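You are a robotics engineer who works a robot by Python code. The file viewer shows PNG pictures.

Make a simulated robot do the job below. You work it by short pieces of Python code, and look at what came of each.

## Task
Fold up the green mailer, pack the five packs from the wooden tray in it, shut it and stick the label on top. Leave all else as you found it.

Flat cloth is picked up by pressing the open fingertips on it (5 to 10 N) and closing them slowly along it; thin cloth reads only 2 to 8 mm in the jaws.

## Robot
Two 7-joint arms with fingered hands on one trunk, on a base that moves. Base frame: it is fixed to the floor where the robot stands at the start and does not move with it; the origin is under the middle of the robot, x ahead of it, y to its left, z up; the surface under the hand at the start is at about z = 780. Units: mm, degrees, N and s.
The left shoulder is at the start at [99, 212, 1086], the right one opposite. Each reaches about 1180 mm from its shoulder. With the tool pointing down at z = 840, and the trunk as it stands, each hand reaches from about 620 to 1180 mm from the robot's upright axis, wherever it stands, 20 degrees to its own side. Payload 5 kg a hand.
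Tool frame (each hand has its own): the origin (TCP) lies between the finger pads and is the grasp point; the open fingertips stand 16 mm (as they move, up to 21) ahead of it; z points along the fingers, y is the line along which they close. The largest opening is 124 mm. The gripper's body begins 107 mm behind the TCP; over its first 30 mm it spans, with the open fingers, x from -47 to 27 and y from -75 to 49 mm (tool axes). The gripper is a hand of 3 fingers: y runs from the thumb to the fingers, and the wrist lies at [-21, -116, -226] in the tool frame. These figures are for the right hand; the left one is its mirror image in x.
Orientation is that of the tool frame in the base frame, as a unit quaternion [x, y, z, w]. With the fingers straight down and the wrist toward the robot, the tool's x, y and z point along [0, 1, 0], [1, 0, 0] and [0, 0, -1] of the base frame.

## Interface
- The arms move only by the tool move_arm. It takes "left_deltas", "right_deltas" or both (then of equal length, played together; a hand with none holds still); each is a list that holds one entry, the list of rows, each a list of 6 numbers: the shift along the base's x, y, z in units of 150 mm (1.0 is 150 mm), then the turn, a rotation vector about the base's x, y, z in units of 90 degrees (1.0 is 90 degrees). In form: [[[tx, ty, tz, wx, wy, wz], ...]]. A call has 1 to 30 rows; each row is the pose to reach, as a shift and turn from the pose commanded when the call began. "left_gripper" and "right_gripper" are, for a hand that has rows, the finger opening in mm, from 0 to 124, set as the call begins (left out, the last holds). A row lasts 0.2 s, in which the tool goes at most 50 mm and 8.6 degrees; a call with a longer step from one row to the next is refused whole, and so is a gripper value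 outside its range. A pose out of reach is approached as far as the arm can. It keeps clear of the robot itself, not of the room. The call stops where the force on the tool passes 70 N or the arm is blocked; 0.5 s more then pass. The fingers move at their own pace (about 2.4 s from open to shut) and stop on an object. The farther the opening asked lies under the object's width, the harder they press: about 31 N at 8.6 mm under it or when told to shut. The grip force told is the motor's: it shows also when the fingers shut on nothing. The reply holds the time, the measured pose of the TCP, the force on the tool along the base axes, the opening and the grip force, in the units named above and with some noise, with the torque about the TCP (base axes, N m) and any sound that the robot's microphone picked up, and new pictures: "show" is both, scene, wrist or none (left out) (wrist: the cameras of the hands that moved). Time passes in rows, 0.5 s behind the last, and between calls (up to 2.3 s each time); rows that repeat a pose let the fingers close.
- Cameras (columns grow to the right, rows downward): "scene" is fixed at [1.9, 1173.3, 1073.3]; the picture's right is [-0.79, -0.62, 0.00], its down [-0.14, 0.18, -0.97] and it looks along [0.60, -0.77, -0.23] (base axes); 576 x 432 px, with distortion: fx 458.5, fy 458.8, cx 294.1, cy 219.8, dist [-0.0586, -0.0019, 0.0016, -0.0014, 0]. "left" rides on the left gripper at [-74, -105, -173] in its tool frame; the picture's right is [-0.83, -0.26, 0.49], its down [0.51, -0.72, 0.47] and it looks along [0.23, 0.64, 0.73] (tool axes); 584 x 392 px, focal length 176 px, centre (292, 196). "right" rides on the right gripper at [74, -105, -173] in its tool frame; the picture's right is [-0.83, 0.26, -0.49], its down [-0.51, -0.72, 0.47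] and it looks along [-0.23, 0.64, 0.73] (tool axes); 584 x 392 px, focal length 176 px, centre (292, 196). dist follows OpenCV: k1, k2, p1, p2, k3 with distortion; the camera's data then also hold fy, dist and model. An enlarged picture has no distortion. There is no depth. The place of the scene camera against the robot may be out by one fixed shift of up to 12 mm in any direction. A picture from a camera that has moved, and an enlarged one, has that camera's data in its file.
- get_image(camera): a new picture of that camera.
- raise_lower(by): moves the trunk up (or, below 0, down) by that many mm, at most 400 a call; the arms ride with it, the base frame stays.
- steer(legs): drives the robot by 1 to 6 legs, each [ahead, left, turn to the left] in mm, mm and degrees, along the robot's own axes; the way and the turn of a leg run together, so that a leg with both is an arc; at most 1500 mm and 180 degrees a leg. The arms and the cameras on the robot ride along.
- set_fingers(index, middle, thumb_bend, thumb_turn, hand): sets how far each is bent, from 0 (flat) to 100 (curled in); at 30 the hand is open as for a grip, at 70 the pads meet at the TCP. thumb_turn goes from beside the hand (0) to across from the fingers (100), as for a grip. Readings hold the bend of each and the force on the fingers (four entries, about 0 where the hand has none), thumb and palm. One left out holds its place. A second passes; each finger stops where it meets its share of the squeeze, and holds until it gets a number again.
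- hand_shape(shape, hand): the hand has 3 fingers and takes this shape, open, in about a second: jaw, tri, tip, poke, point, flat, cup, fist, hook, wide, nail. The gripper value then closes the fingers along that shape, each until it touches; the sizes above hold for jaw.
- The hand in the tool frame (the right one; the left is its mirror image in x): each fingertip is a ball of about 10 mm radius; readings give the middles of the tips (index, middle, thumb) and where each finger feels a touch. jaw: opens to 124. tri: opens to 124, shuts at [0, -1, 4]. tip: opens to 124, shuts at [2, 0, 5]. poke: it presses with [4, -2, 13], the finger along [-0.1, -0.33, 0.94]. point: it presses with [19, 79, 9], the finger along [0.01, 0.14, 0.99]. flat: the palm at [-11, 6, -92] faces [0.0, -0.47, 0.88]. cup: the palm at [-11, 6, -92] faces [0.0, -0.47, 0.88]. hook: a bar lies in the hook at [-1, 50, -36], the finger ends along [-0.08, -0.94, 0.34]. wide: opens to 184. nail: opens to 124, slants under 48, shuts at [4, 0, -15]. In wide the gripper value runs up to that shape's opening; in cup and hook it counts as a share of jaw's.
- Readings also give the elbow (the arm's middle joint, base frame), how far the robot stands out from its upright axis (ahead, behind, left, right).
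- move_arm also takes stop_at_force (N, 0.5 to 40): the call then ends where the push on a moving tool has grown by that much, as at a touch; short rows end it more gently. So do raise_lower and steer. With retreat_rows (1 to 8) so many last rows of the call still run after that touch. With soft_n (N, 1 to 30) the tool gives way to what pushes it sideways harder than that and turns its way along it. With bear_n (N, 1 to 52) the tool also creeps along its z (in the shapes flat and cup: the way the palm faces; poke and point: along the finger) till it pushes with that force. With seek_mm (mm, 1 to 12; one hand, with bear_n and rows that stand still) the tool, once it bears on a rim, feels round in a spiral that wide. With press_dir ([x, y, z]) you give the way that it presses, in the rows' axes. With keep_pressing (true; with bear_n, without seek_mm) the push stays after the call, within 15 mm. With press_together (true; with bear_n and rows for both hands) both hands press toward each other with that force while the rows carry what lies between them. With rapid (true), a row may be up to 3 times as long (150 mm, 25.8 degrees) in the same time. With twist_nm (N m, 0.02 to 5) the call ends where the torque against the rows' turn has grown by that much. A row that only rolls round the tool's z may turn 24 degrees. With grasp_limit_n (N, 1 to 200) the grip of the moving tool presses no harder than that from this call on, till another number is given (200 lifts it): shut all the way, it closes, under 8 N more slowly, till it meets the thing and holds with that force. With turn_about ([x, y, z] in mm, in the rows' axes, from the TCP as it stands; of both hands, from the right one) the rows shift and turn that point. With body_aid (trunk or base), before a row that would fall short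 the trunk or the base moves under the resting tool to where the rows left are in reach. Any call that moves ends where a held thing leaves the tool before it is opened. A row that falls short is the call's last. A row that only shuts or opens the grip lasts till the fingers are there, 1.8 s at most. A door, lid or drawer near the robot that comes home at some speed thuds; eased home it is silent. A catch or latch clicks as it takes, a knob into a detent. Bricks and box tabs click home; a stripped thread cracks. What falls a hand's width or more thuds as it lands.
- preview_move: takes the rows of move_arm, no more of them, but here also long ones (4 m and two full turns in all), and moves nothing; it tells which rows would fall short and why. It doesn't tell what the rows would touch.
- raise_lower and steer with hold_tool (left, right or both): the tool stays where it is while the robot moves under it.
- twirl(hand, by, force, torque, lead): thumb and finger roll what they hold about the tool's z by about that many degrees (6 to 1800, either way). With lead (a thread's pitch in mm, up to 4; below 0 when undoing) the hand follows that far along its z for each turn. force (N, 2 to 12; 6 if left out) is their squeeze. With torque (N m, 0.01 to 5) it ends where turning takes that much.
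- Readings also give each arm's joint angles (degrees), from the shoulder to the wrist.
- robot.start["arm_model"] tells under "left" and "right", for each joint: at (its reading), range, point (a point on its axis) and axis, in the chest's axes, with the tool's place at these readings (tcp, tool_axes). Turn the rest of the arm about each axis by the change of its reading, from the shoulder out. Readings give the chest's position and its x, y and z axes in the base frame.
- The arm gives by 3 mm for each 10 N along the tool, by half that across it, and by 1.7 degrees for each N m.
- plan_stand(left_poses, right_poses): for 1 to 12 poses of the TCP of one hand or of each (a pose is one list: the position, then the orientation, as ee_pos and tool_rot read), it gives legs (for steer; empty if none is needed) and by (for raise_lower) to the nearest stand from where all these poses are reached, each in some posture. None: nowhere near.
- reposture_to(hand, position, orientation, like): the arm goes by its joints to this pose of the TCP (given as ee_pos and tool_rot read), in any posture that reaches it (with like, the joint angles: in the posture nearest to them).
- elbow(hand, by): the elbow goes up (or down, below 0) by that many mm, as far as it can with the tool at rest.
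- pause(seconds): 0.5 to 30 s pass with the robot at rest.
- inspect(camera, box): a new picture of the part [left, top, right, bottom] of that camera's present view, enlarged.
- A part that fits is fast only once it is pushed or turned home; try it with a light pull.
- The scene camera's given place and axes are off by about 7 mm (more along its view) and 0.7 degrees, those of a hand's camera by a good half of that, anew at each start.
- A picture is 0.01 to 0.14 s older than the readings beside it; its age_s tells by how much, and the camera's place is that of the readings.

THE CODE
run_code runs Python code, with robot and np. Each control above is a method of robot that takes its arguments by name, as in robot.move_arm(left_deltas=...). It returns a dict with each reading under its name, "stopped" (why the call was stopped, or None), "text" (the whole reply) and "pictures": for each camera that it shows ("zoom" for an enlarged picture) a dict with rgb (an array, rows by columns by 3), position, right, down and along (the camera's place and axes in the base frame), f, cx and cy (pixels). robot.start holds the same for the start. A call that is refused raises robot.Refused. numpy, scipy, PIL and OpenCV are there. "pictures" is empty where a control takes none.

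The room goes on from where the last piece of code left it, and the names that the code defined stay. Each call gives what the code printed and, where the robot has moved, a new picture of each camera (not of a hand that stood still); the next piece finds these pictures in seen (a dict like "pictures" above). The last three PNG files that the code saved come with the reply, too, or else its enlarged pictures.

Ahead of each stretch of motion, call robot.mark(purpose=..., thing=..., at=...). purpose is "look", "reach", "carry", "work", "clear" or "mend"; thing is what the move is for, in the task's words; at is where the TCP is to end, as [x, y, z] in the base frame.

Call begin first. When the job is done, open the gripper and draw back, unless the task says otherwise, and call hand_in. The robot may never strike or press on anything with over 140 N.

Request:
begin()

```text
The code runs in /workdir/runs/start0.
time_s: 0.0
left_ee_pos: [518.1, 615.8, 955.7]
left_tool_rot: [0.707, 0.707, 0.0, 0.0]
left_force: [-0.3, 0.0, -0.3]
left_wrist_torque: [0.01, 0.01, 0.0]
left_finger_gap: 123.7
left_finger_force: 0.0
left_shape: jaw
left_bend: [30.0, 30.0, 30.0, 97.0]
left_finger forces: [0.0, 0.1, 0.1, 0.0, 0.1, 0.0]
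left_fingertips: [[-10.0, 71.5, 4.5], [16.4, 72.0, 4.9], [0.4, -71.8, 1.5]]
left_joint angles: [18.7, 63.2, 53.4, 118.8, 74.8, -93.9, 6.5]
left_elbow: [60.9, 650.0, 897.7]
right_ee_pos: [675.3, 41.2, 988.1]
right_tool_rot: [0.707, 0.707, 0.0, 0.0]
right_force: [-0.1, 0.4, -0.5]
right_wrist_torque: [0.03, 0.01, -0.05]
right_finger_gap: 123.4
right_finger_force: 0.1
right_shape: jaw
right_bend: [30.0, 30.0, 30.0, 97.0]
right_finger forces: [0.0, 0.0, 0.1, 0.1, 0.0, 0.1]
right_fingertips: [[8.3, 70.9, 3.8], [-16.4, 71.9, 4.8], [0.1, -72.0, 1.9]]
right_joint angles: [112.0, 22.1, -57.5, 118.8, 49.3, -115.2, 73.2]
right_elbow: [542.1, -363.4, 994.5]
trunk travel left (down, up): [-275.0, 288.0]
robot x, y, heading: [2.7, -1.2, -0.2]
stands out: [771.0, 297.0, 738.0, 451.0]
chest position: [82.9, 0.1, 1098.3]
chest axes: [[0.8074, 0.0, -0.59], [0.0, 1.0, 0.0], [0.59, 0.0, 0.8074]]
at 0 s; pictures: scene, right, left
```

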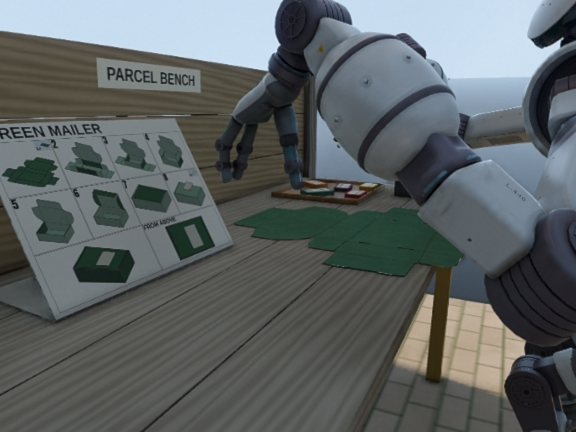

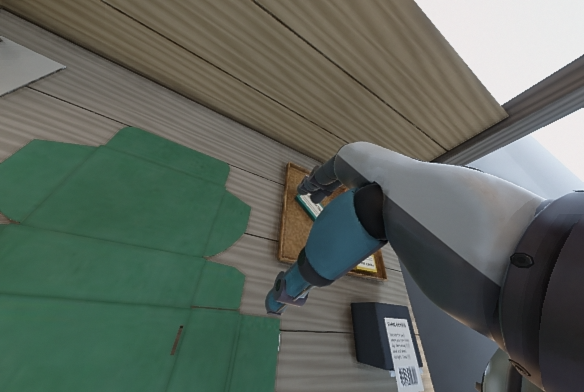

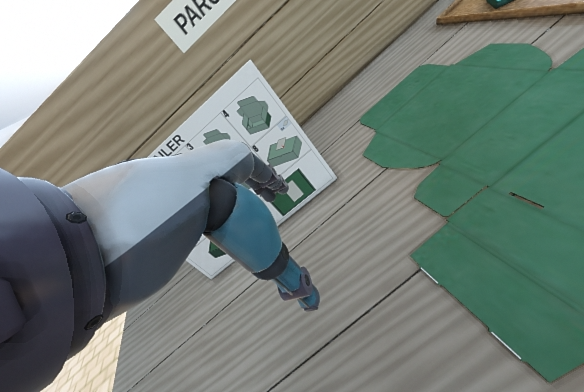

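```python
print(robot.start.keys())
for k,v in robot.start['pictures'].items():
    print(k,{a:b for a,b in v.items() if a!='rgb'})
print(robot.start['arm_model'])
r=robot.inspect(camera='scene',box=[0,110,240,330])
r=robot.inspect(camera='scene',box=[0,125,110,200])
r=robot.inspect(camera='scene',box=[100,125,210,200])
```

```text
dict_keys(['stopped', 'text', 'time_s', 'left_ee_pos', 'left_tool_rot', 'left_force', 'left_wrist_torque', 'left_finger_gap', 'left_finger_force', 'left_shape', 'left_bend', 'left_finger forces', 'left_fingertips', 'left_joint angles', 'left_elbow', 'right_ee_pos', 'right_tool_rot', 'right_force', 'right_wrist_torque', 'right_finger_gap', 'right_finger_force', 'right_shape', 'right_bend', 'right_finger forces', 'right_fingertips', 'right_joint angles', 'right_elbow', 'trunk travel left (down, up)', 'robot x, y, heading', 'stands out', 'chest position', 'chest axes', 'pictures', 'arm_model'])
scene {'position': array([   1.9, 1173.3, 1073.3]), 'right': array([-0.7875, -0.6163,  0.    ]), 'down': array([-0.1434,  0.1833, -0.9725]), 'along': array([ 0.5994, -0.7659, -0.2327]), 'f': 458.5, 'cx': 294.1, 'cy': 219.8, 'fy': 458.8, 'dist': array([-0.0586, -0.0019,  0.0016, -0.0014,  0.    ]), 'model': 'radial', 'age_s': 0.067}
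right {'position': array([ 570.6,  114.9, 1161.8]), 'right': array([ 0.2624, -0.8302,  0.4919]), 'down': array([-0.721 , -0.5074, -0.4719]), 'along': array([ 0.6413, -0.2308, -0.7317]), 'f': 175.9, 'cx': 292.0, 'cy': 196.0, 'age_s': 0.018}
left {'position': array([ 415.5,  541.7, 1129.1]), 'right': array([-0.2618, -0.8307, -0.4912]), 'down': array([-0.7224,  0.5063, -0.471 ]), 'along': array([ 0.64  ,  0.2315, -0.7327]), 'f': 175.9, 'cx': 292.0, 'cy': 196.0, 'age_s': 0.033}
{'left': {'at': [18.74, 63.18, 53.4, 118.84, 74.76, -93.87, 6.53], 'range': [[-66.0, 170.0], [-23.0, 147.0], [-147.0, 147.0], [2.0, 144.0], [-164.0, 164.0], [-115.0, 115.0], [-172.0, 172.0]], 'point': [[20.0, 127.9, 0.0], [20.0, 211.7, 0.0], [40.8, 339.8, -61.3], [101.4, 651.7, -173.2], [143.2, 670.0, -34.7], [210.2, 636.1, 256.0], [262.8, 636.1, 240.1]], 'axis': [[0.0, -1.0, 0.0], [0.947, 0.0, 0.3213], [-0.145, -0.8924, 0.4273], [0.9312, -0.269, -0.2459], [-0.223, 0.1131, -0.9682], [-0.0334, -0.9936, -0.1083], [-0.957, 0.0005, 0.2902]], 'slides': [False, False, False, False, False, False, False], 'tcp': [436.7, 614.6, 142.2], 'tool_axes': [[0.0004, 1.0, -0.0004], [0.8077, -0.0001, 0.5896], [0.5896, -0.0006, -0.8077]]}, 'right': {'at': [111.96, 22.15, -57.52, 118.77, 49.32, -115.16, 73.17], 'range': [[-66.0, 170.0], [-23.0, 147.0], [-147.0, 147.0], [2.0, 144.0], [-164.0, 164.0], [-115.0, 115.0], [-172.0, 172.0]], 'point': [[20.0, -128.0, 0.0], [20.0, -211.7, 0.0], [143.3, -265.8, 49.7], [434.4, -364.0, 187.8], [416.2, -240.0, 262.3], [316.8, 20.2, 374.6], [369.5, 20.2, 358.7]], 'axis': [[0.0, -1.0, 0.0], [0.3739, 0.0, -0.9275], [0.8591, -0.377, 0.3463], [-0.5032, -0.4974, 0.7067], [-0.331, 0.8663, 0.3741], [0.2775, -0.2896, 0.9161], [0.9571, 0.0, -0.2899]], 'slides': [False, False, False, False, False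, False, False], 'tcp': [543.4, 41.5, 260.8], 'tool_axes': [[0.0, 1.0, 0.0], [0.8075, 0.0, 0.5899], [0.5899, 0.0, -0.8075]]}}
at 0 s; pictures: 002_zoom.png, 003_zoom.png, 004_zoom.png
```

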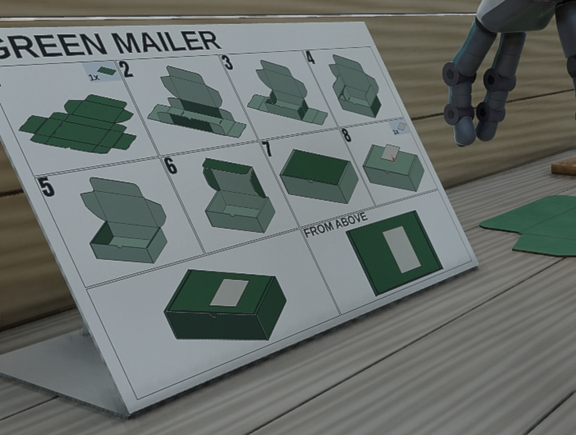

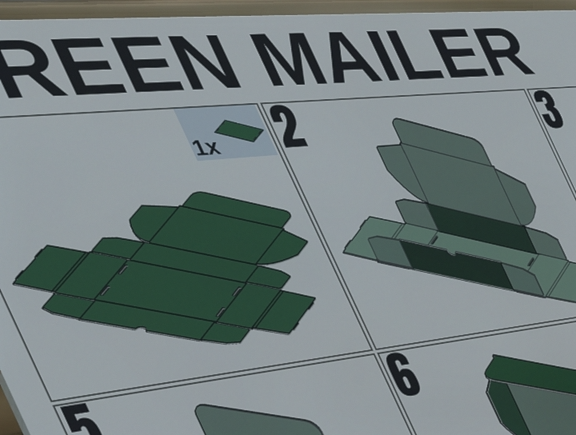

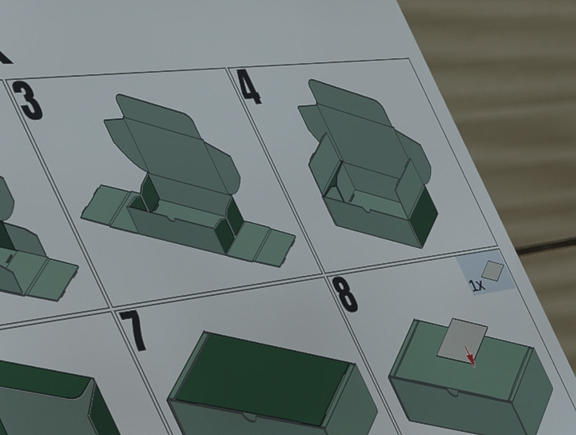

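```python
r=robot.inspect(camera='scene',box=[10,180,140,270])
r=robot.inspect(camera='scene',box=[60,210,230,300])
r=robot.inspect(camera='scene',box=[230,160,470,290])
```

```text
at 0 s; pictures: 005_zoom.png, 006_zoom.png, 007_zoom.png
```

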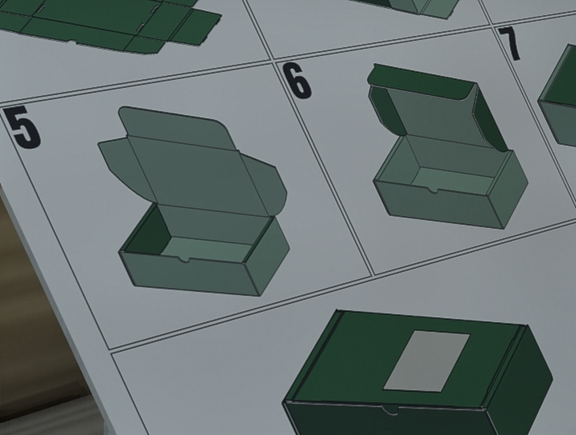

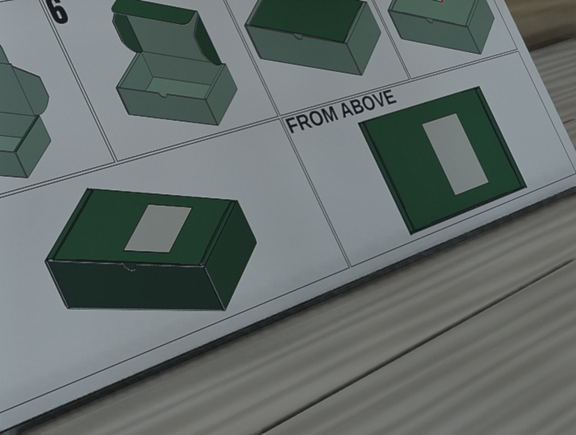

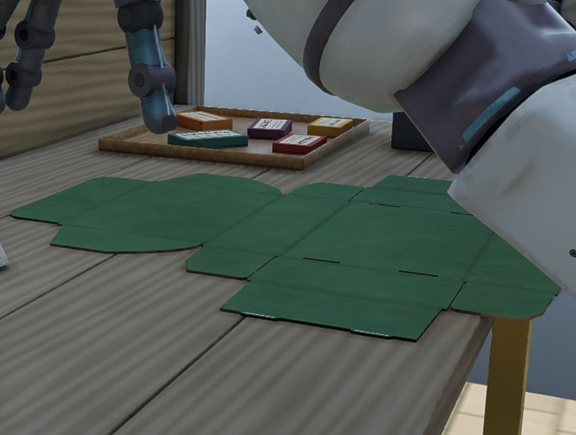

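```python
r=robot.inspect(camera='scene',box=[265,160,410,215])
r=robot.inspect(camera='right',box=[250,140,440,392])
r=robot.inspect(camera='right',box=[0,100,300,392])
```

```text
at 0 s; pictures: 008_zoom.png, 009_zoom.png, 010_zoom.png
```

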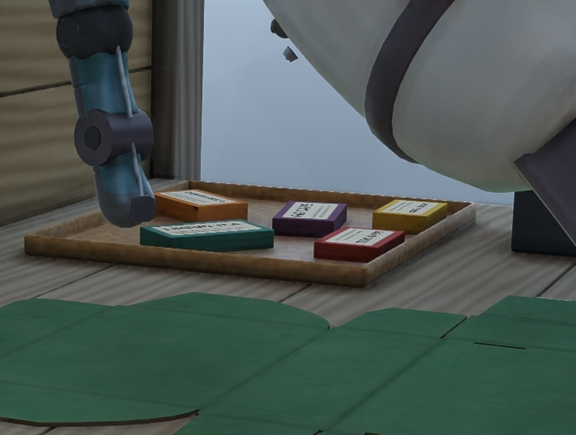

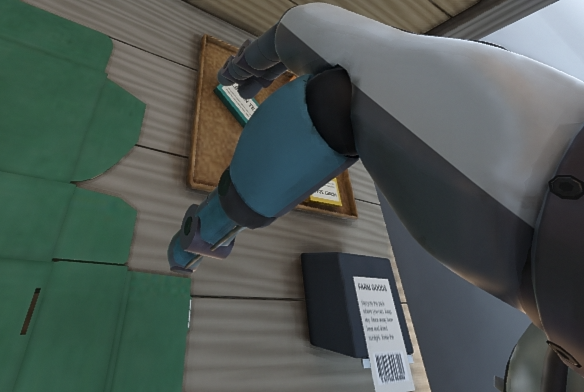

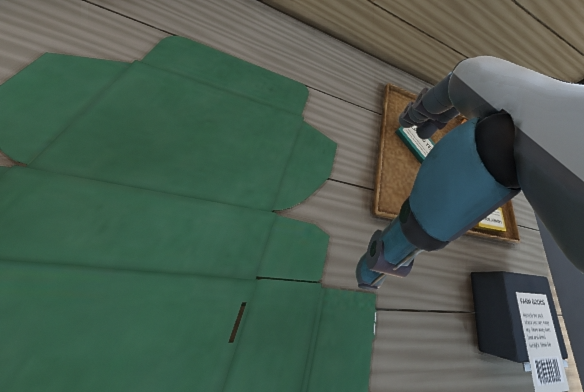

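```python
import cv2, numpy as np
from PIL import Image, ImageDraw
from scipy.spatial.transform import Rotation as R, Slerp
np.set_printoptions(precision=1,suppress=True,linewidth=150)
def proj(c,P):
    P=np.asarray(P,float); d=P-c['position']
    x=d@c['right']; y=d@c['down']; z=d@c['along']
    z=np.where(z<1,np.nan,z)
    x=x/z;y=y/z
    if 'dist' in c and c['dist'] is not None:
        k1,k2,p1,p2,k3=c['dist']; r2=x*x+y*y
        f=1+k1*r2+k2*r2**2+k3*r2**3
        x,y=x*f+2*p1*x*y+p2*(r2+2*x*x), y*f+p1*(r2+2*y*y)+2*p2*x*y
        x=np.where(r2>1.2,np.nan,x)
    return np.stack([c['f']*x+c['cx'],c.get('fy',c['f'])*y+c['cy']],-1)
def ray(c,u,v):
    x=(u-c['cx'])/c['f'];y=(v-c['cy'])/c.get('fy',c['f'])
    if 'dist' in c and c['dist'] is not None:
        K=np.array([[c['f'],0,c['cx']],[0,c.get('fy',c['f']),c['cy']],[0,0,1]])
        x,y=cv2.undistortPoints(np.array([[[u,v]]],float),K,np.array(c['dist']))[0,0]
    d=c['along']+x*c['right']+y*c['down']
    return d/np.linalg.norm(d)
def onz(c,u,v,z=780):
    d=ray(c,u,v);return c['position']+d*(z-c['position'][2])/d[2]
def tri(obs):
    A=np.zeros((3,3));b=np.zeros(3)
    for c,u,v in obs:
        d=ray(c,u,v);M=np.eye(3)-np.outer(d,d);A+=M;b+=M@c['position']
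    P=np.linalg.solve(A,b)
    return P,[float(np.linalg.norm(np.cross(P-c['position'],ray(c,u,v)))) for c,u,v in obs]
def top(cs,xr,yr,z=780,s=1.5,name=None,grid=50):
    if isinstance(cs,dict): cs=[cs]
    xs=np.arange(xr[1],xr[0],-1/s);ys=np.arange(yr[1],yr[0],-1/s)
    X,Y=np.meshgrid(xs,ys,indexing='ij');P=np.stack([X,Y,np.full_like(X,z)],-1)
    out=np.zeros(X.shape+(3,),np.uint8)
    for c in cs:
        uv=np.nan_to_num(proj(c,P),nan=-10).astype(np.float32)
        im=cv2.remap(np.ascontiguousarray(c['rgb']),uv[...,0],uv[...,1],cv2.INTER_CUBIC)
        h,w=c['rgb'].shape[:2]
        m=(uv[...,0]>1)&(uv[...,0]<w-2)&(uv[...,1]>1)&(uv[...,1]<h-2)
        out[m]=im[m]
    out=(255*(out/255.)**0.7).astype(np.uint8)
    I=Image.fromarray(out);d=ImageDraw.Draw(I)
    if grid:
        for x in range(int(np.ceil(xr[0]/grid))*grid,int(xr[1])+1,grid):
            v=(xr[1]-x)*s; d.text((2,v-5),str(x),fill=(255,255,0))
            for y in range(int(np.ceil(yr[0]/grid))*grid,int(yr[1])+1,grid):
                u=(yr[1]-y)*s; d.line([u-3,v,u+3,v],fill=(255,0,0)); d.line([u,v-3,u,v+3],fill=(255,0,0))
        for y in range(int(np.ceil(yr[0]/grid))*grid,int(yr[1])+1,grid):
            d.text(((yr[1]-y)*s-8,2),str(y),fill=(255,255,0))
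    if name: I.save(name)
    return I
S0=robot.start['pictures']
def tiles(cam,boxes):
    return [robot.inspect(camera=cam,box=b)['pictures']['zoom'] for b in boxes]
TR=tiles('right',[[x,y,x+150,y+100] for x in (0,140,280) for y in (100,195,292)])
TL=tiles('left',[[x,y,x+150,y+100] for x in (330,434) for y in (0,97,194,292)])
TS=tiles('scene',[[x,y,x+100,y+75] for x in (220,300,380) for y in (160,220)])
top([S0['right']]+TR,(300,1050),(-450,650),s=1.0,name='tr.png')
top([S0['left']]+TL,(300,1050),(-450,650),s=1.0,name='tl.png')
top([S0['scene']]+TS,(300,1050),(-450,650),s=1.0,name='ts.png')
```

```text
at 0 s; pictures: tr.png, tl.png, ts.png
```

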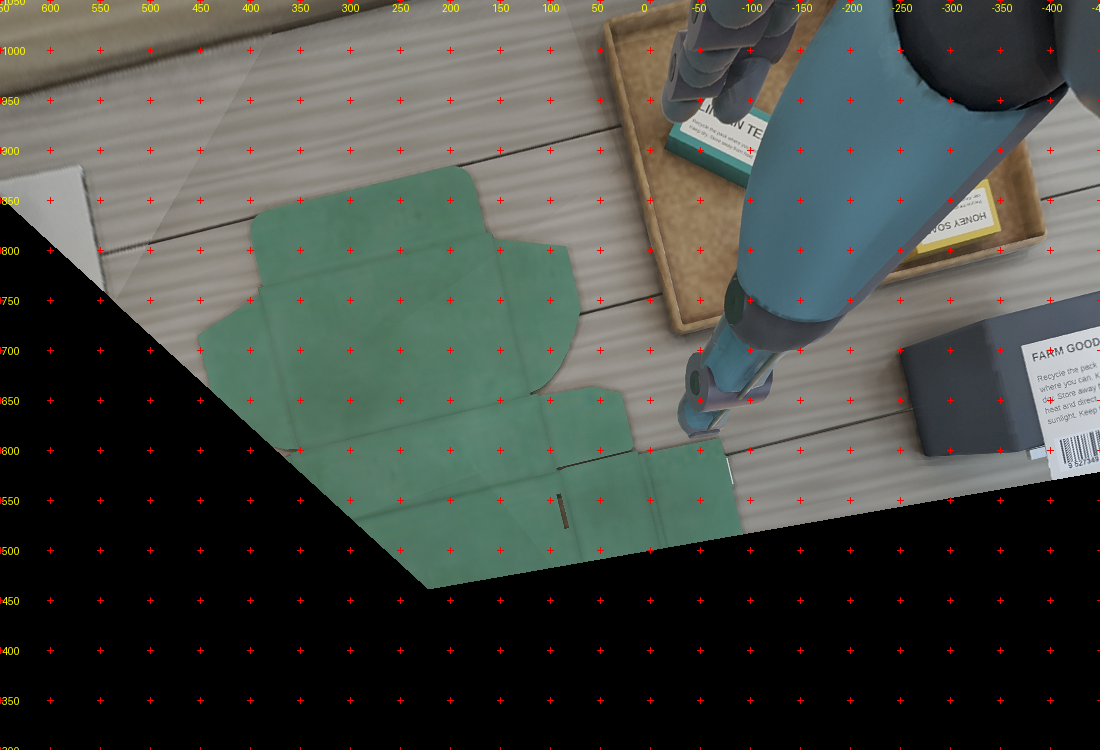

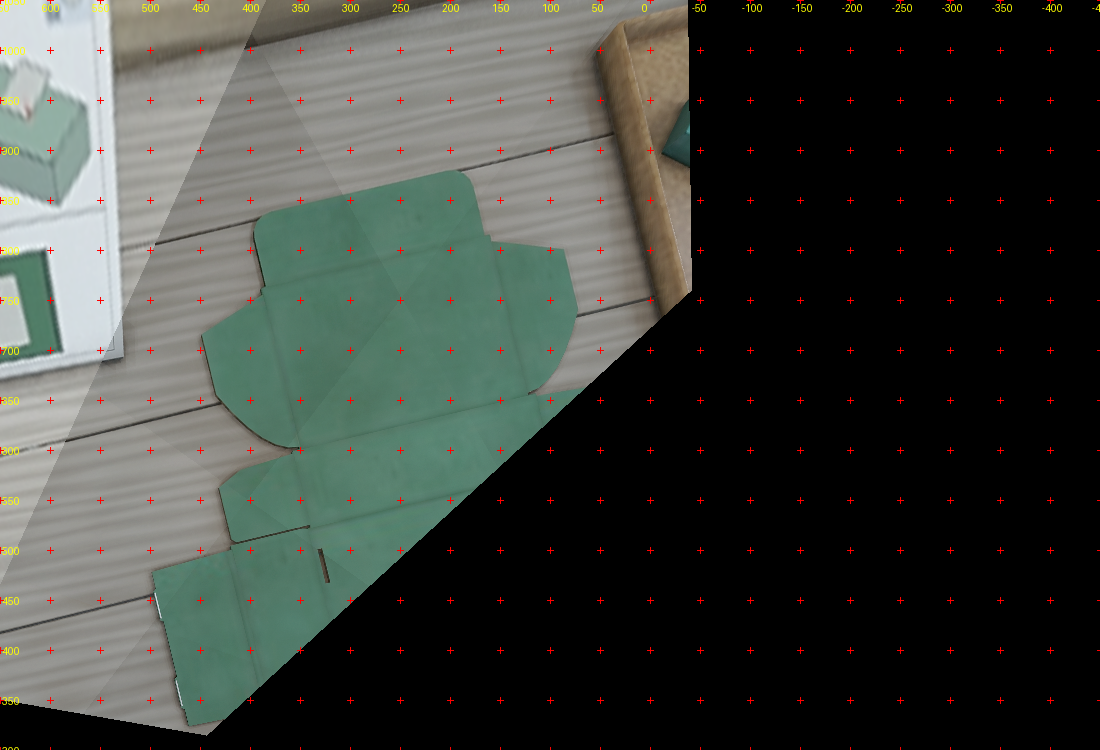

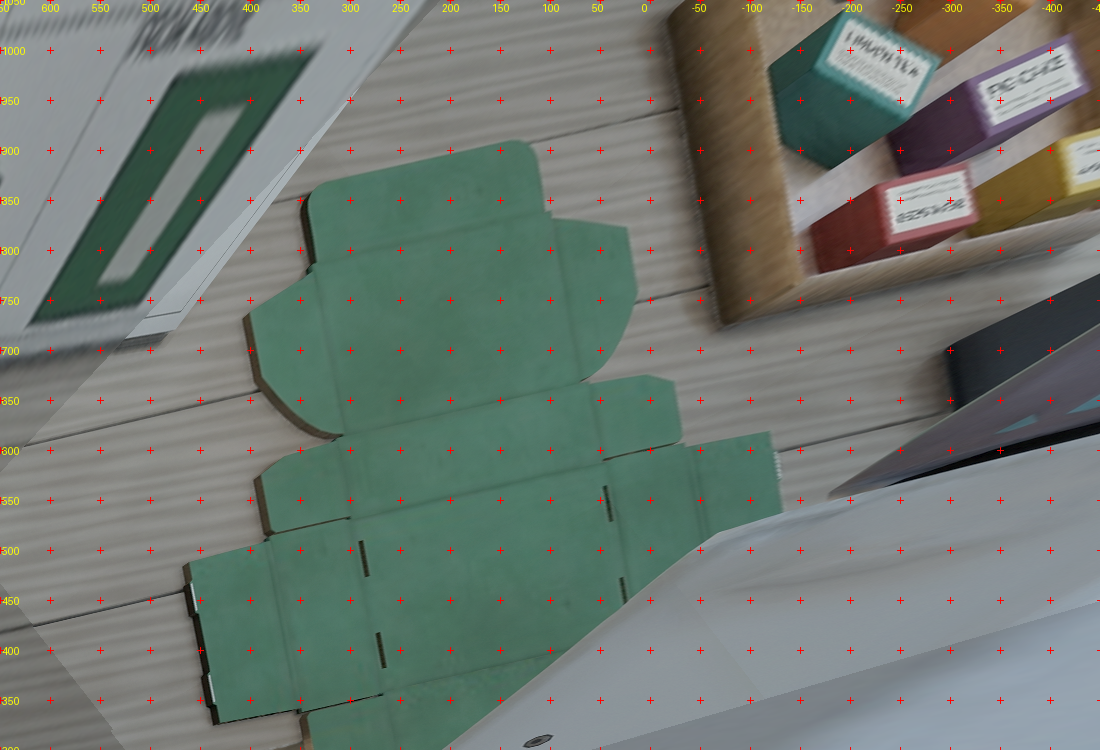

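```python
Z1=robot.inspect(camera='scene',box=[315,235,415,290])['pictures']['zoom']
Z2=robot.inspect(camera='scene',box=[228,195,328,260])['pictures']['zoom']
Z3=robot.inspect(camera='scene',box=[390,220,480,285])['pictures']['zoom']
```

```text
at 0 s; pictures: 034_zoom.png, 035_zoom.png, 036_zoom.png
```

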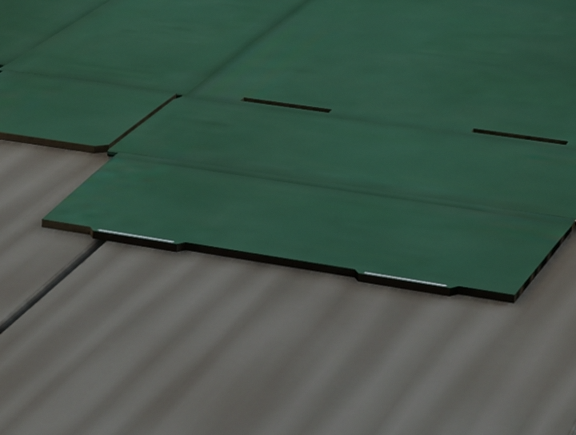

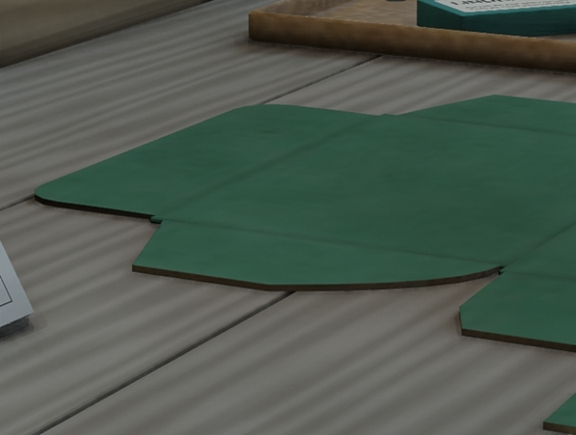

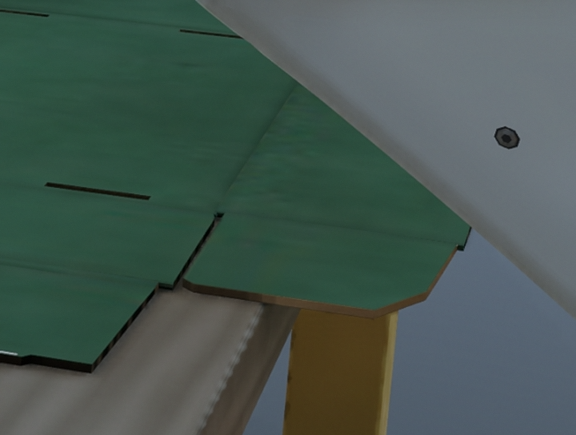

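```python
Z4=robot.inspect(camera='left',box=[400,230,560,392])['pictures']['zoom']
Z5=robot.inspect(camera='left',box=[350,90,500,230])['pictures']['zoom']
Z6=robot.inspect(camera='right',box=[335,290,445,392])['pictures']['zoom']
```

```text
at 0 s; pictures: 037_zoom.png, 038_zoom.png, 039_zoom.png
```

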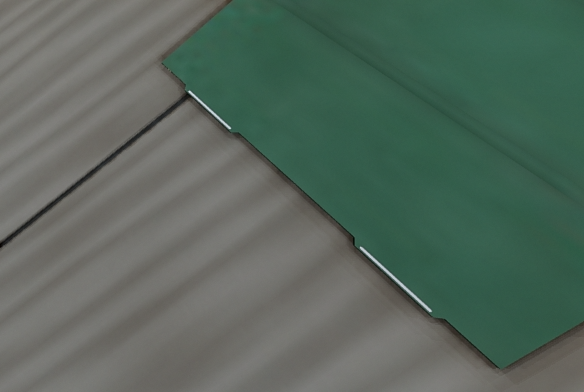

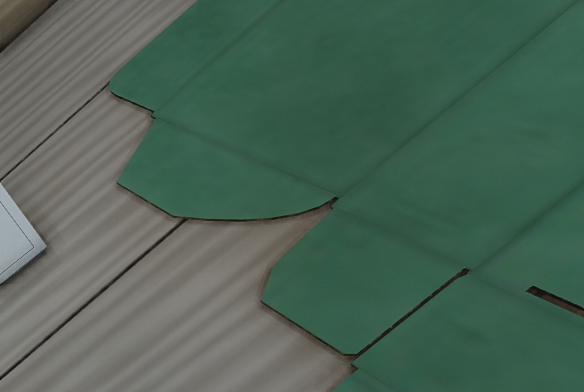

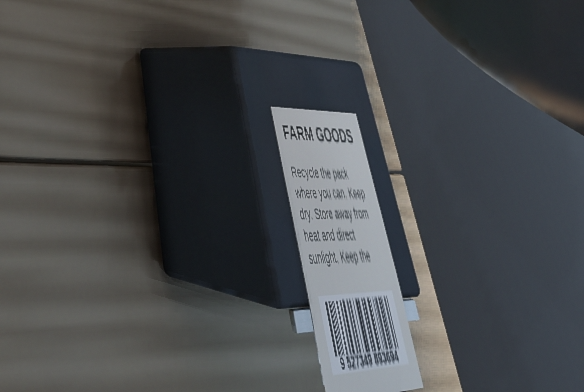

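```python
def frame(o,deg):
    a=np.radians(deg);return (np.array([o[0],o[1],0.]),np.array([[np.cos(a),-np.sin(a),0],[np.sin(a),np.cos(a),0],[0,0,1]]))
def plane(cs,O,A,B,ar,br,s=1.5,name=None,grid=50,gam=0.7):
    # picture: up=A, left=B
    if isinstance(cs,dict): cs=[cs]
    xs=np.arange(ar[1],ar[0],-1/s);ys=np.arange(br[1],br[0],-1/s)
    X,Y=np.meshgrid(xs,ys,indexing='ij');P=np.asarray(O)+X[...,None]*np.asarray(A)+Y[...,None]*np.asarray(B)
    out=np.zeros(X.shape+(3,),np.uint8)
    for c in cs:
        uv=np.nan_to_num(proj(c,P),nan=-10).astype(np.float32)
        im=cv2.remap(np.ascontiguousarray(c['rgb']),uv[...,0],uv[...,1],cv2.INTER_CUBIC)
        h,w=c['rgb'].shape[:2]
        m=(uv[...,0]>1)&(uv[...,0]<w-2)&(uv[...,1]>1)&(uv[...,1]<h-2)
        out[m]=im[m]
    out=(255*(out/255.)**gam).astype(np.uint8)
    I=Image.fromarray(out);d=ImageDraw.Draw(I)
    if grid:
        for x in range(int(np.ceil(ar[0]/grid))*grid,int(ar[1])+1,grid):
            v=(ar[1]-x)*s; d.text((2,v-5),str(x),fill=(255,255,0))
            for y in range(int(np.ceil(br[0]/grid))*grid,int(br[1])+1,grid):
                u=(br[1]-y)*s; d.line([u-3,v,u+3,v],fill=(255,0,0)); d.line([u,v-3,u,v+3],fill=(255,0,0))
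        for y in range(int(np.ceil(br[0]/grid))*grid,int(br[1])+1,grid):
            d.text(((br[1]-y)*s-8,2),str(y),fill=(255,255,0))
    if name: I.save(name)
    return I
def ftop(cs,F,ur,vr,z=783,s=1.5,name=None,grid=50):
    return plane(cs,F[0]+[0,0,z],F[1][:,0],F[1][:,1],ur,vr,s,name,grid)
F0=frame((470,196),13.3)
print({k:v for k,v in Z4.items() if k!='rgb'})
ftop([S0['right']]+TR,F0,(-200,450),(-330,330),s=2,name='tr.png')
ftop([S0['left']]+TL+[Z4,Z5],F0,(-200,450),(-330,330),s=2,name='tl.png')
ftop([S0['scene']]+TS+[Z1,Z2,Z3],F0,(-200,450),(-330,330),s=2,name='ts.png')
```

```text
{'position': array([ 415.5,  541.7, 1129.1]), 'right': array([-0.3, -0.8, -0.5]), 'down': array([-0.7,  0.5, -0.5]), 'along': array([ 0.6,  0.2, -0.7]), 'f': 425.7, 'cx': -122.6, 'cy': -82.3, 'age_s': 0.033}
at 0 s; pictures: tr.png, tl.png, ts.png
```

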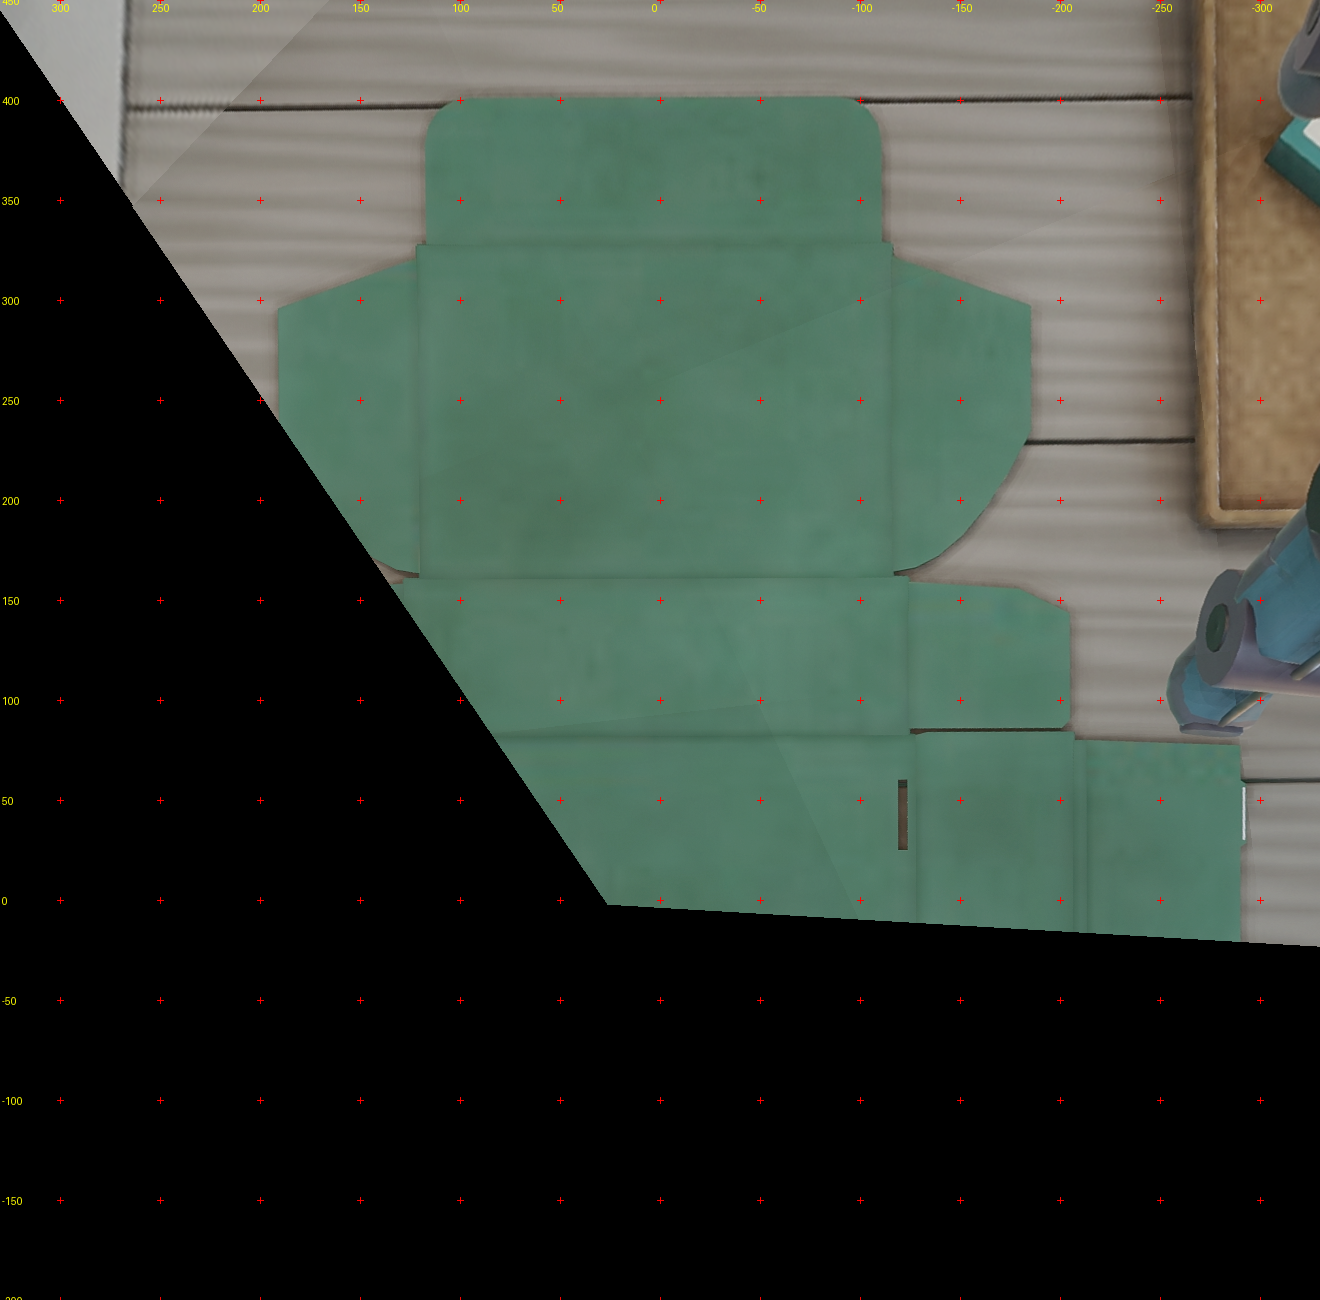

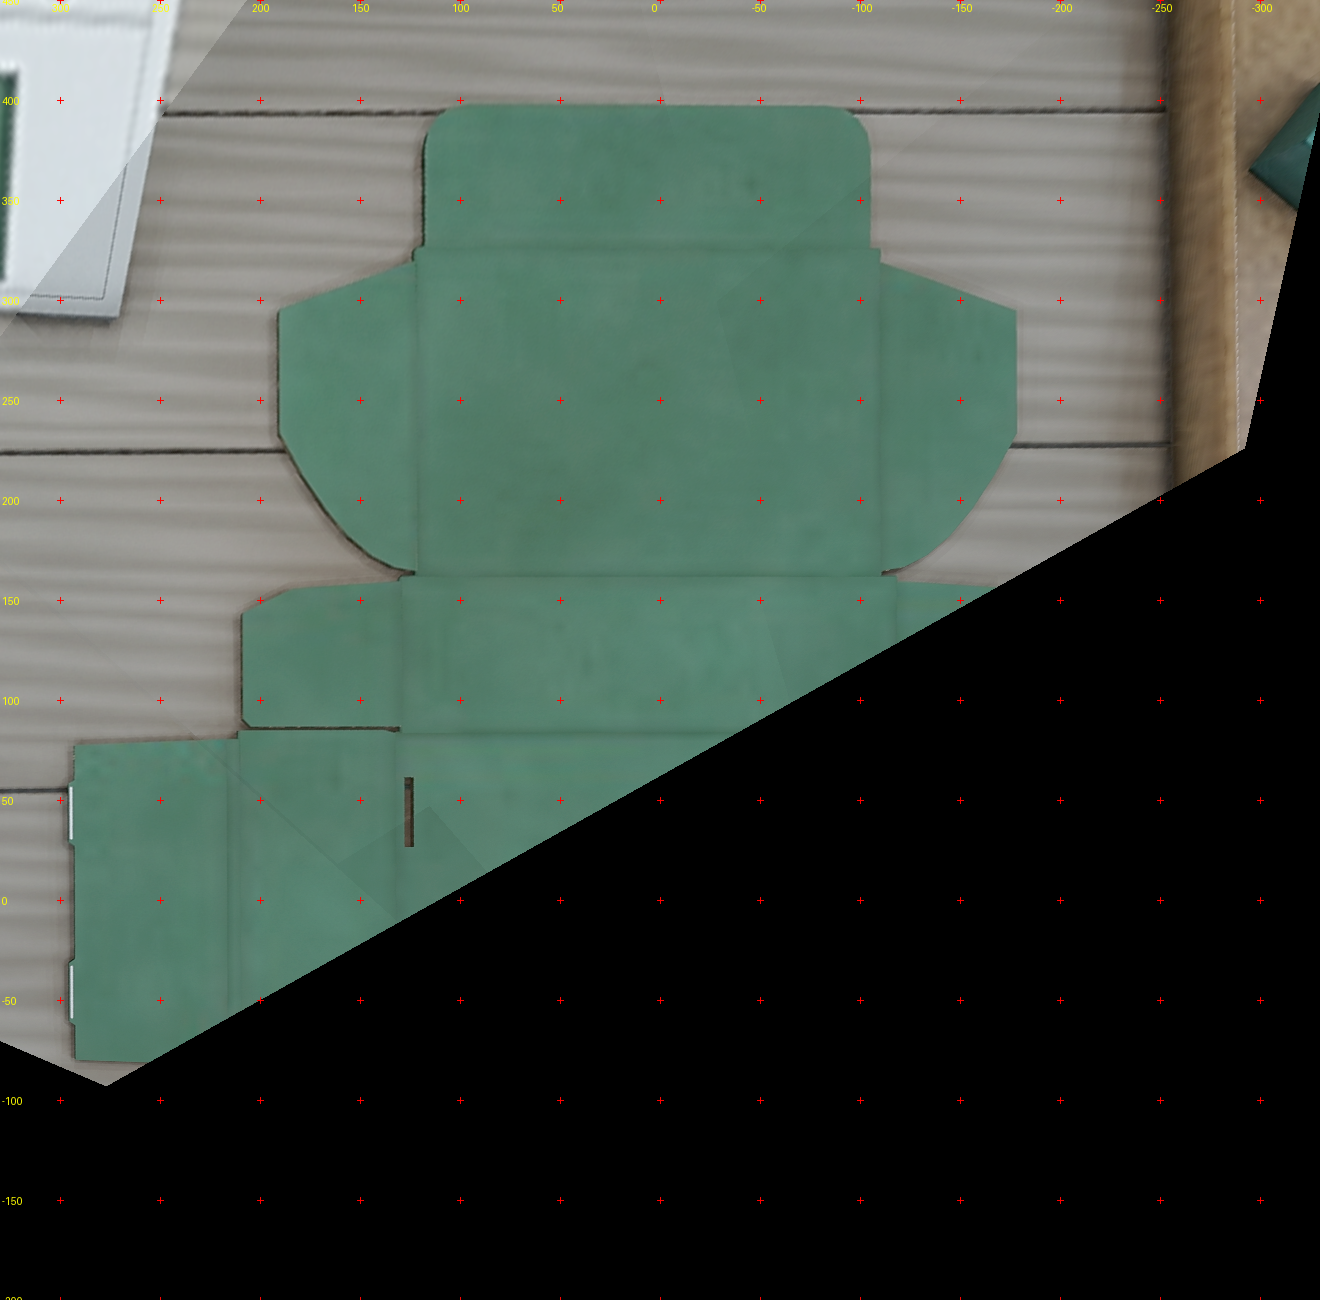

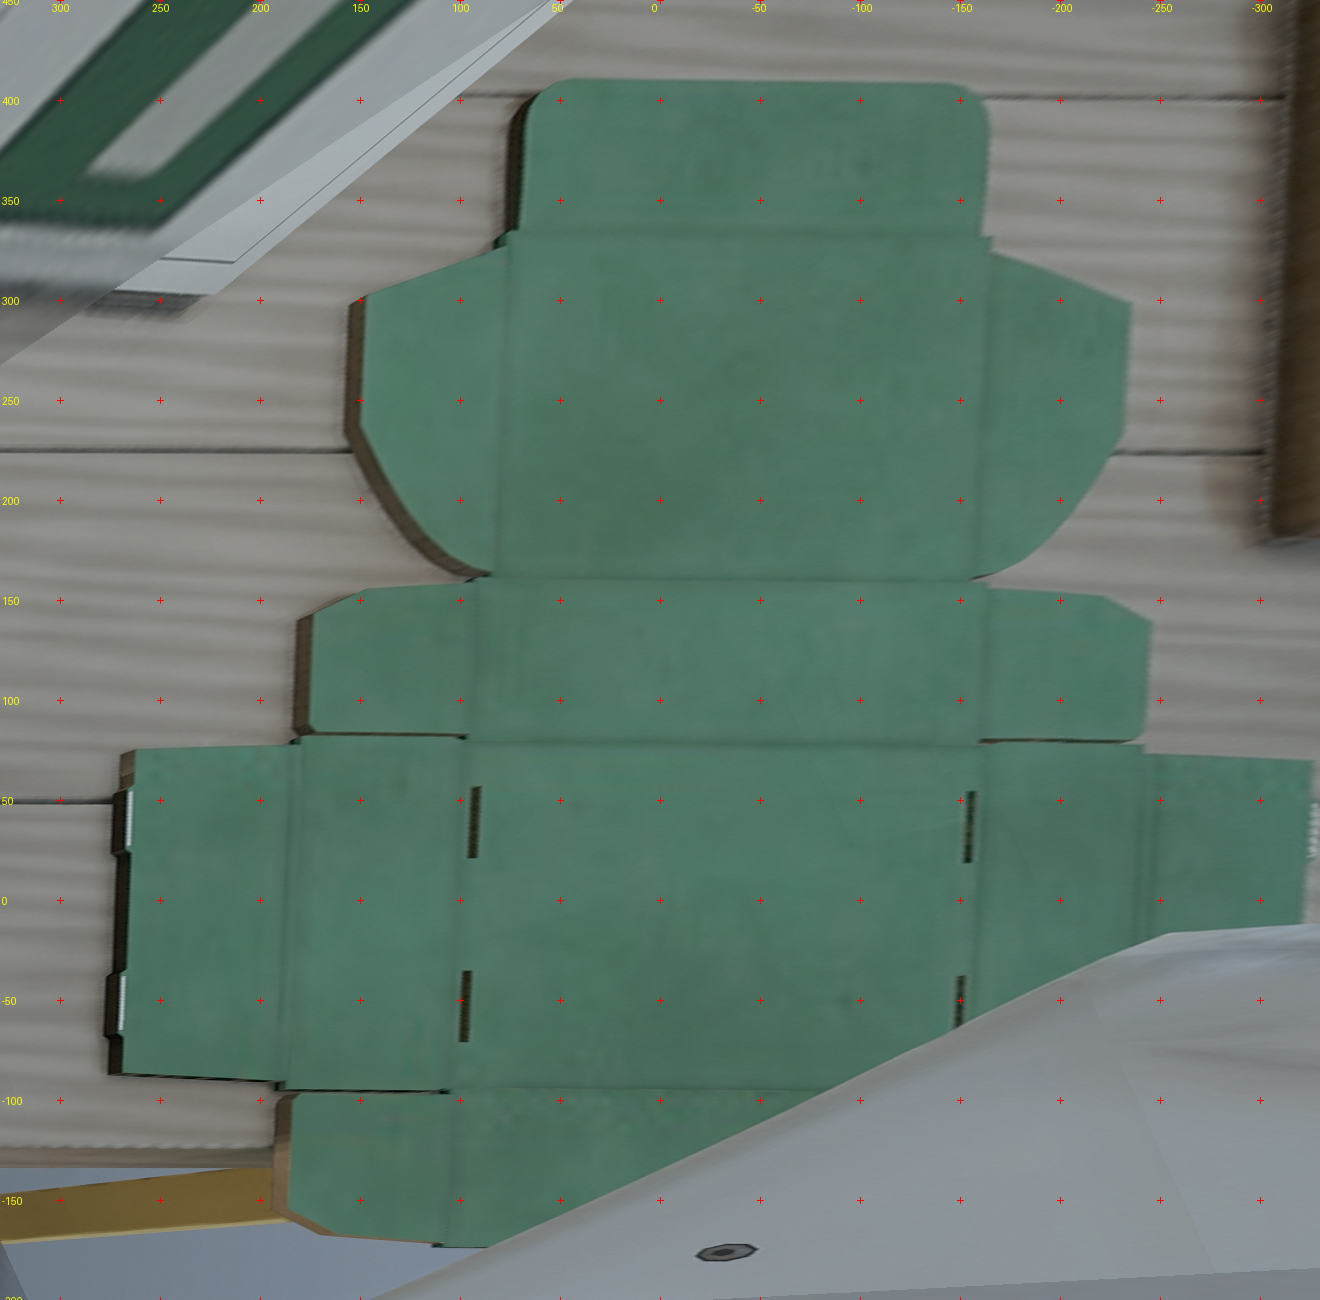

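```python
ZH=robot.inspect(camera='scene',box=[190,40,350,200])['pictures']['zoom']
Rt=R.from_quat(robot.start['left_tool_rot']).as_matrix();pt=np.array(robot.start['left_ee_pos'])
plane([S0['scene'],ZH],pt,-Rt[:,2],Rt[:,1],(-40,260),(-180,130),s=3,name='h1.png',grid=20)
ZH2=robot.inspect(camera='right',box=[255,160,365,320])['pictures']['zoom']
Image.fromarray((255*(ZH2['rgb']/255.)**0.6).astype(np.uint8)).resize((1168,784)).save('h2.png')
```

```text
at 0 s; pictures: h1.png, h2.png
```

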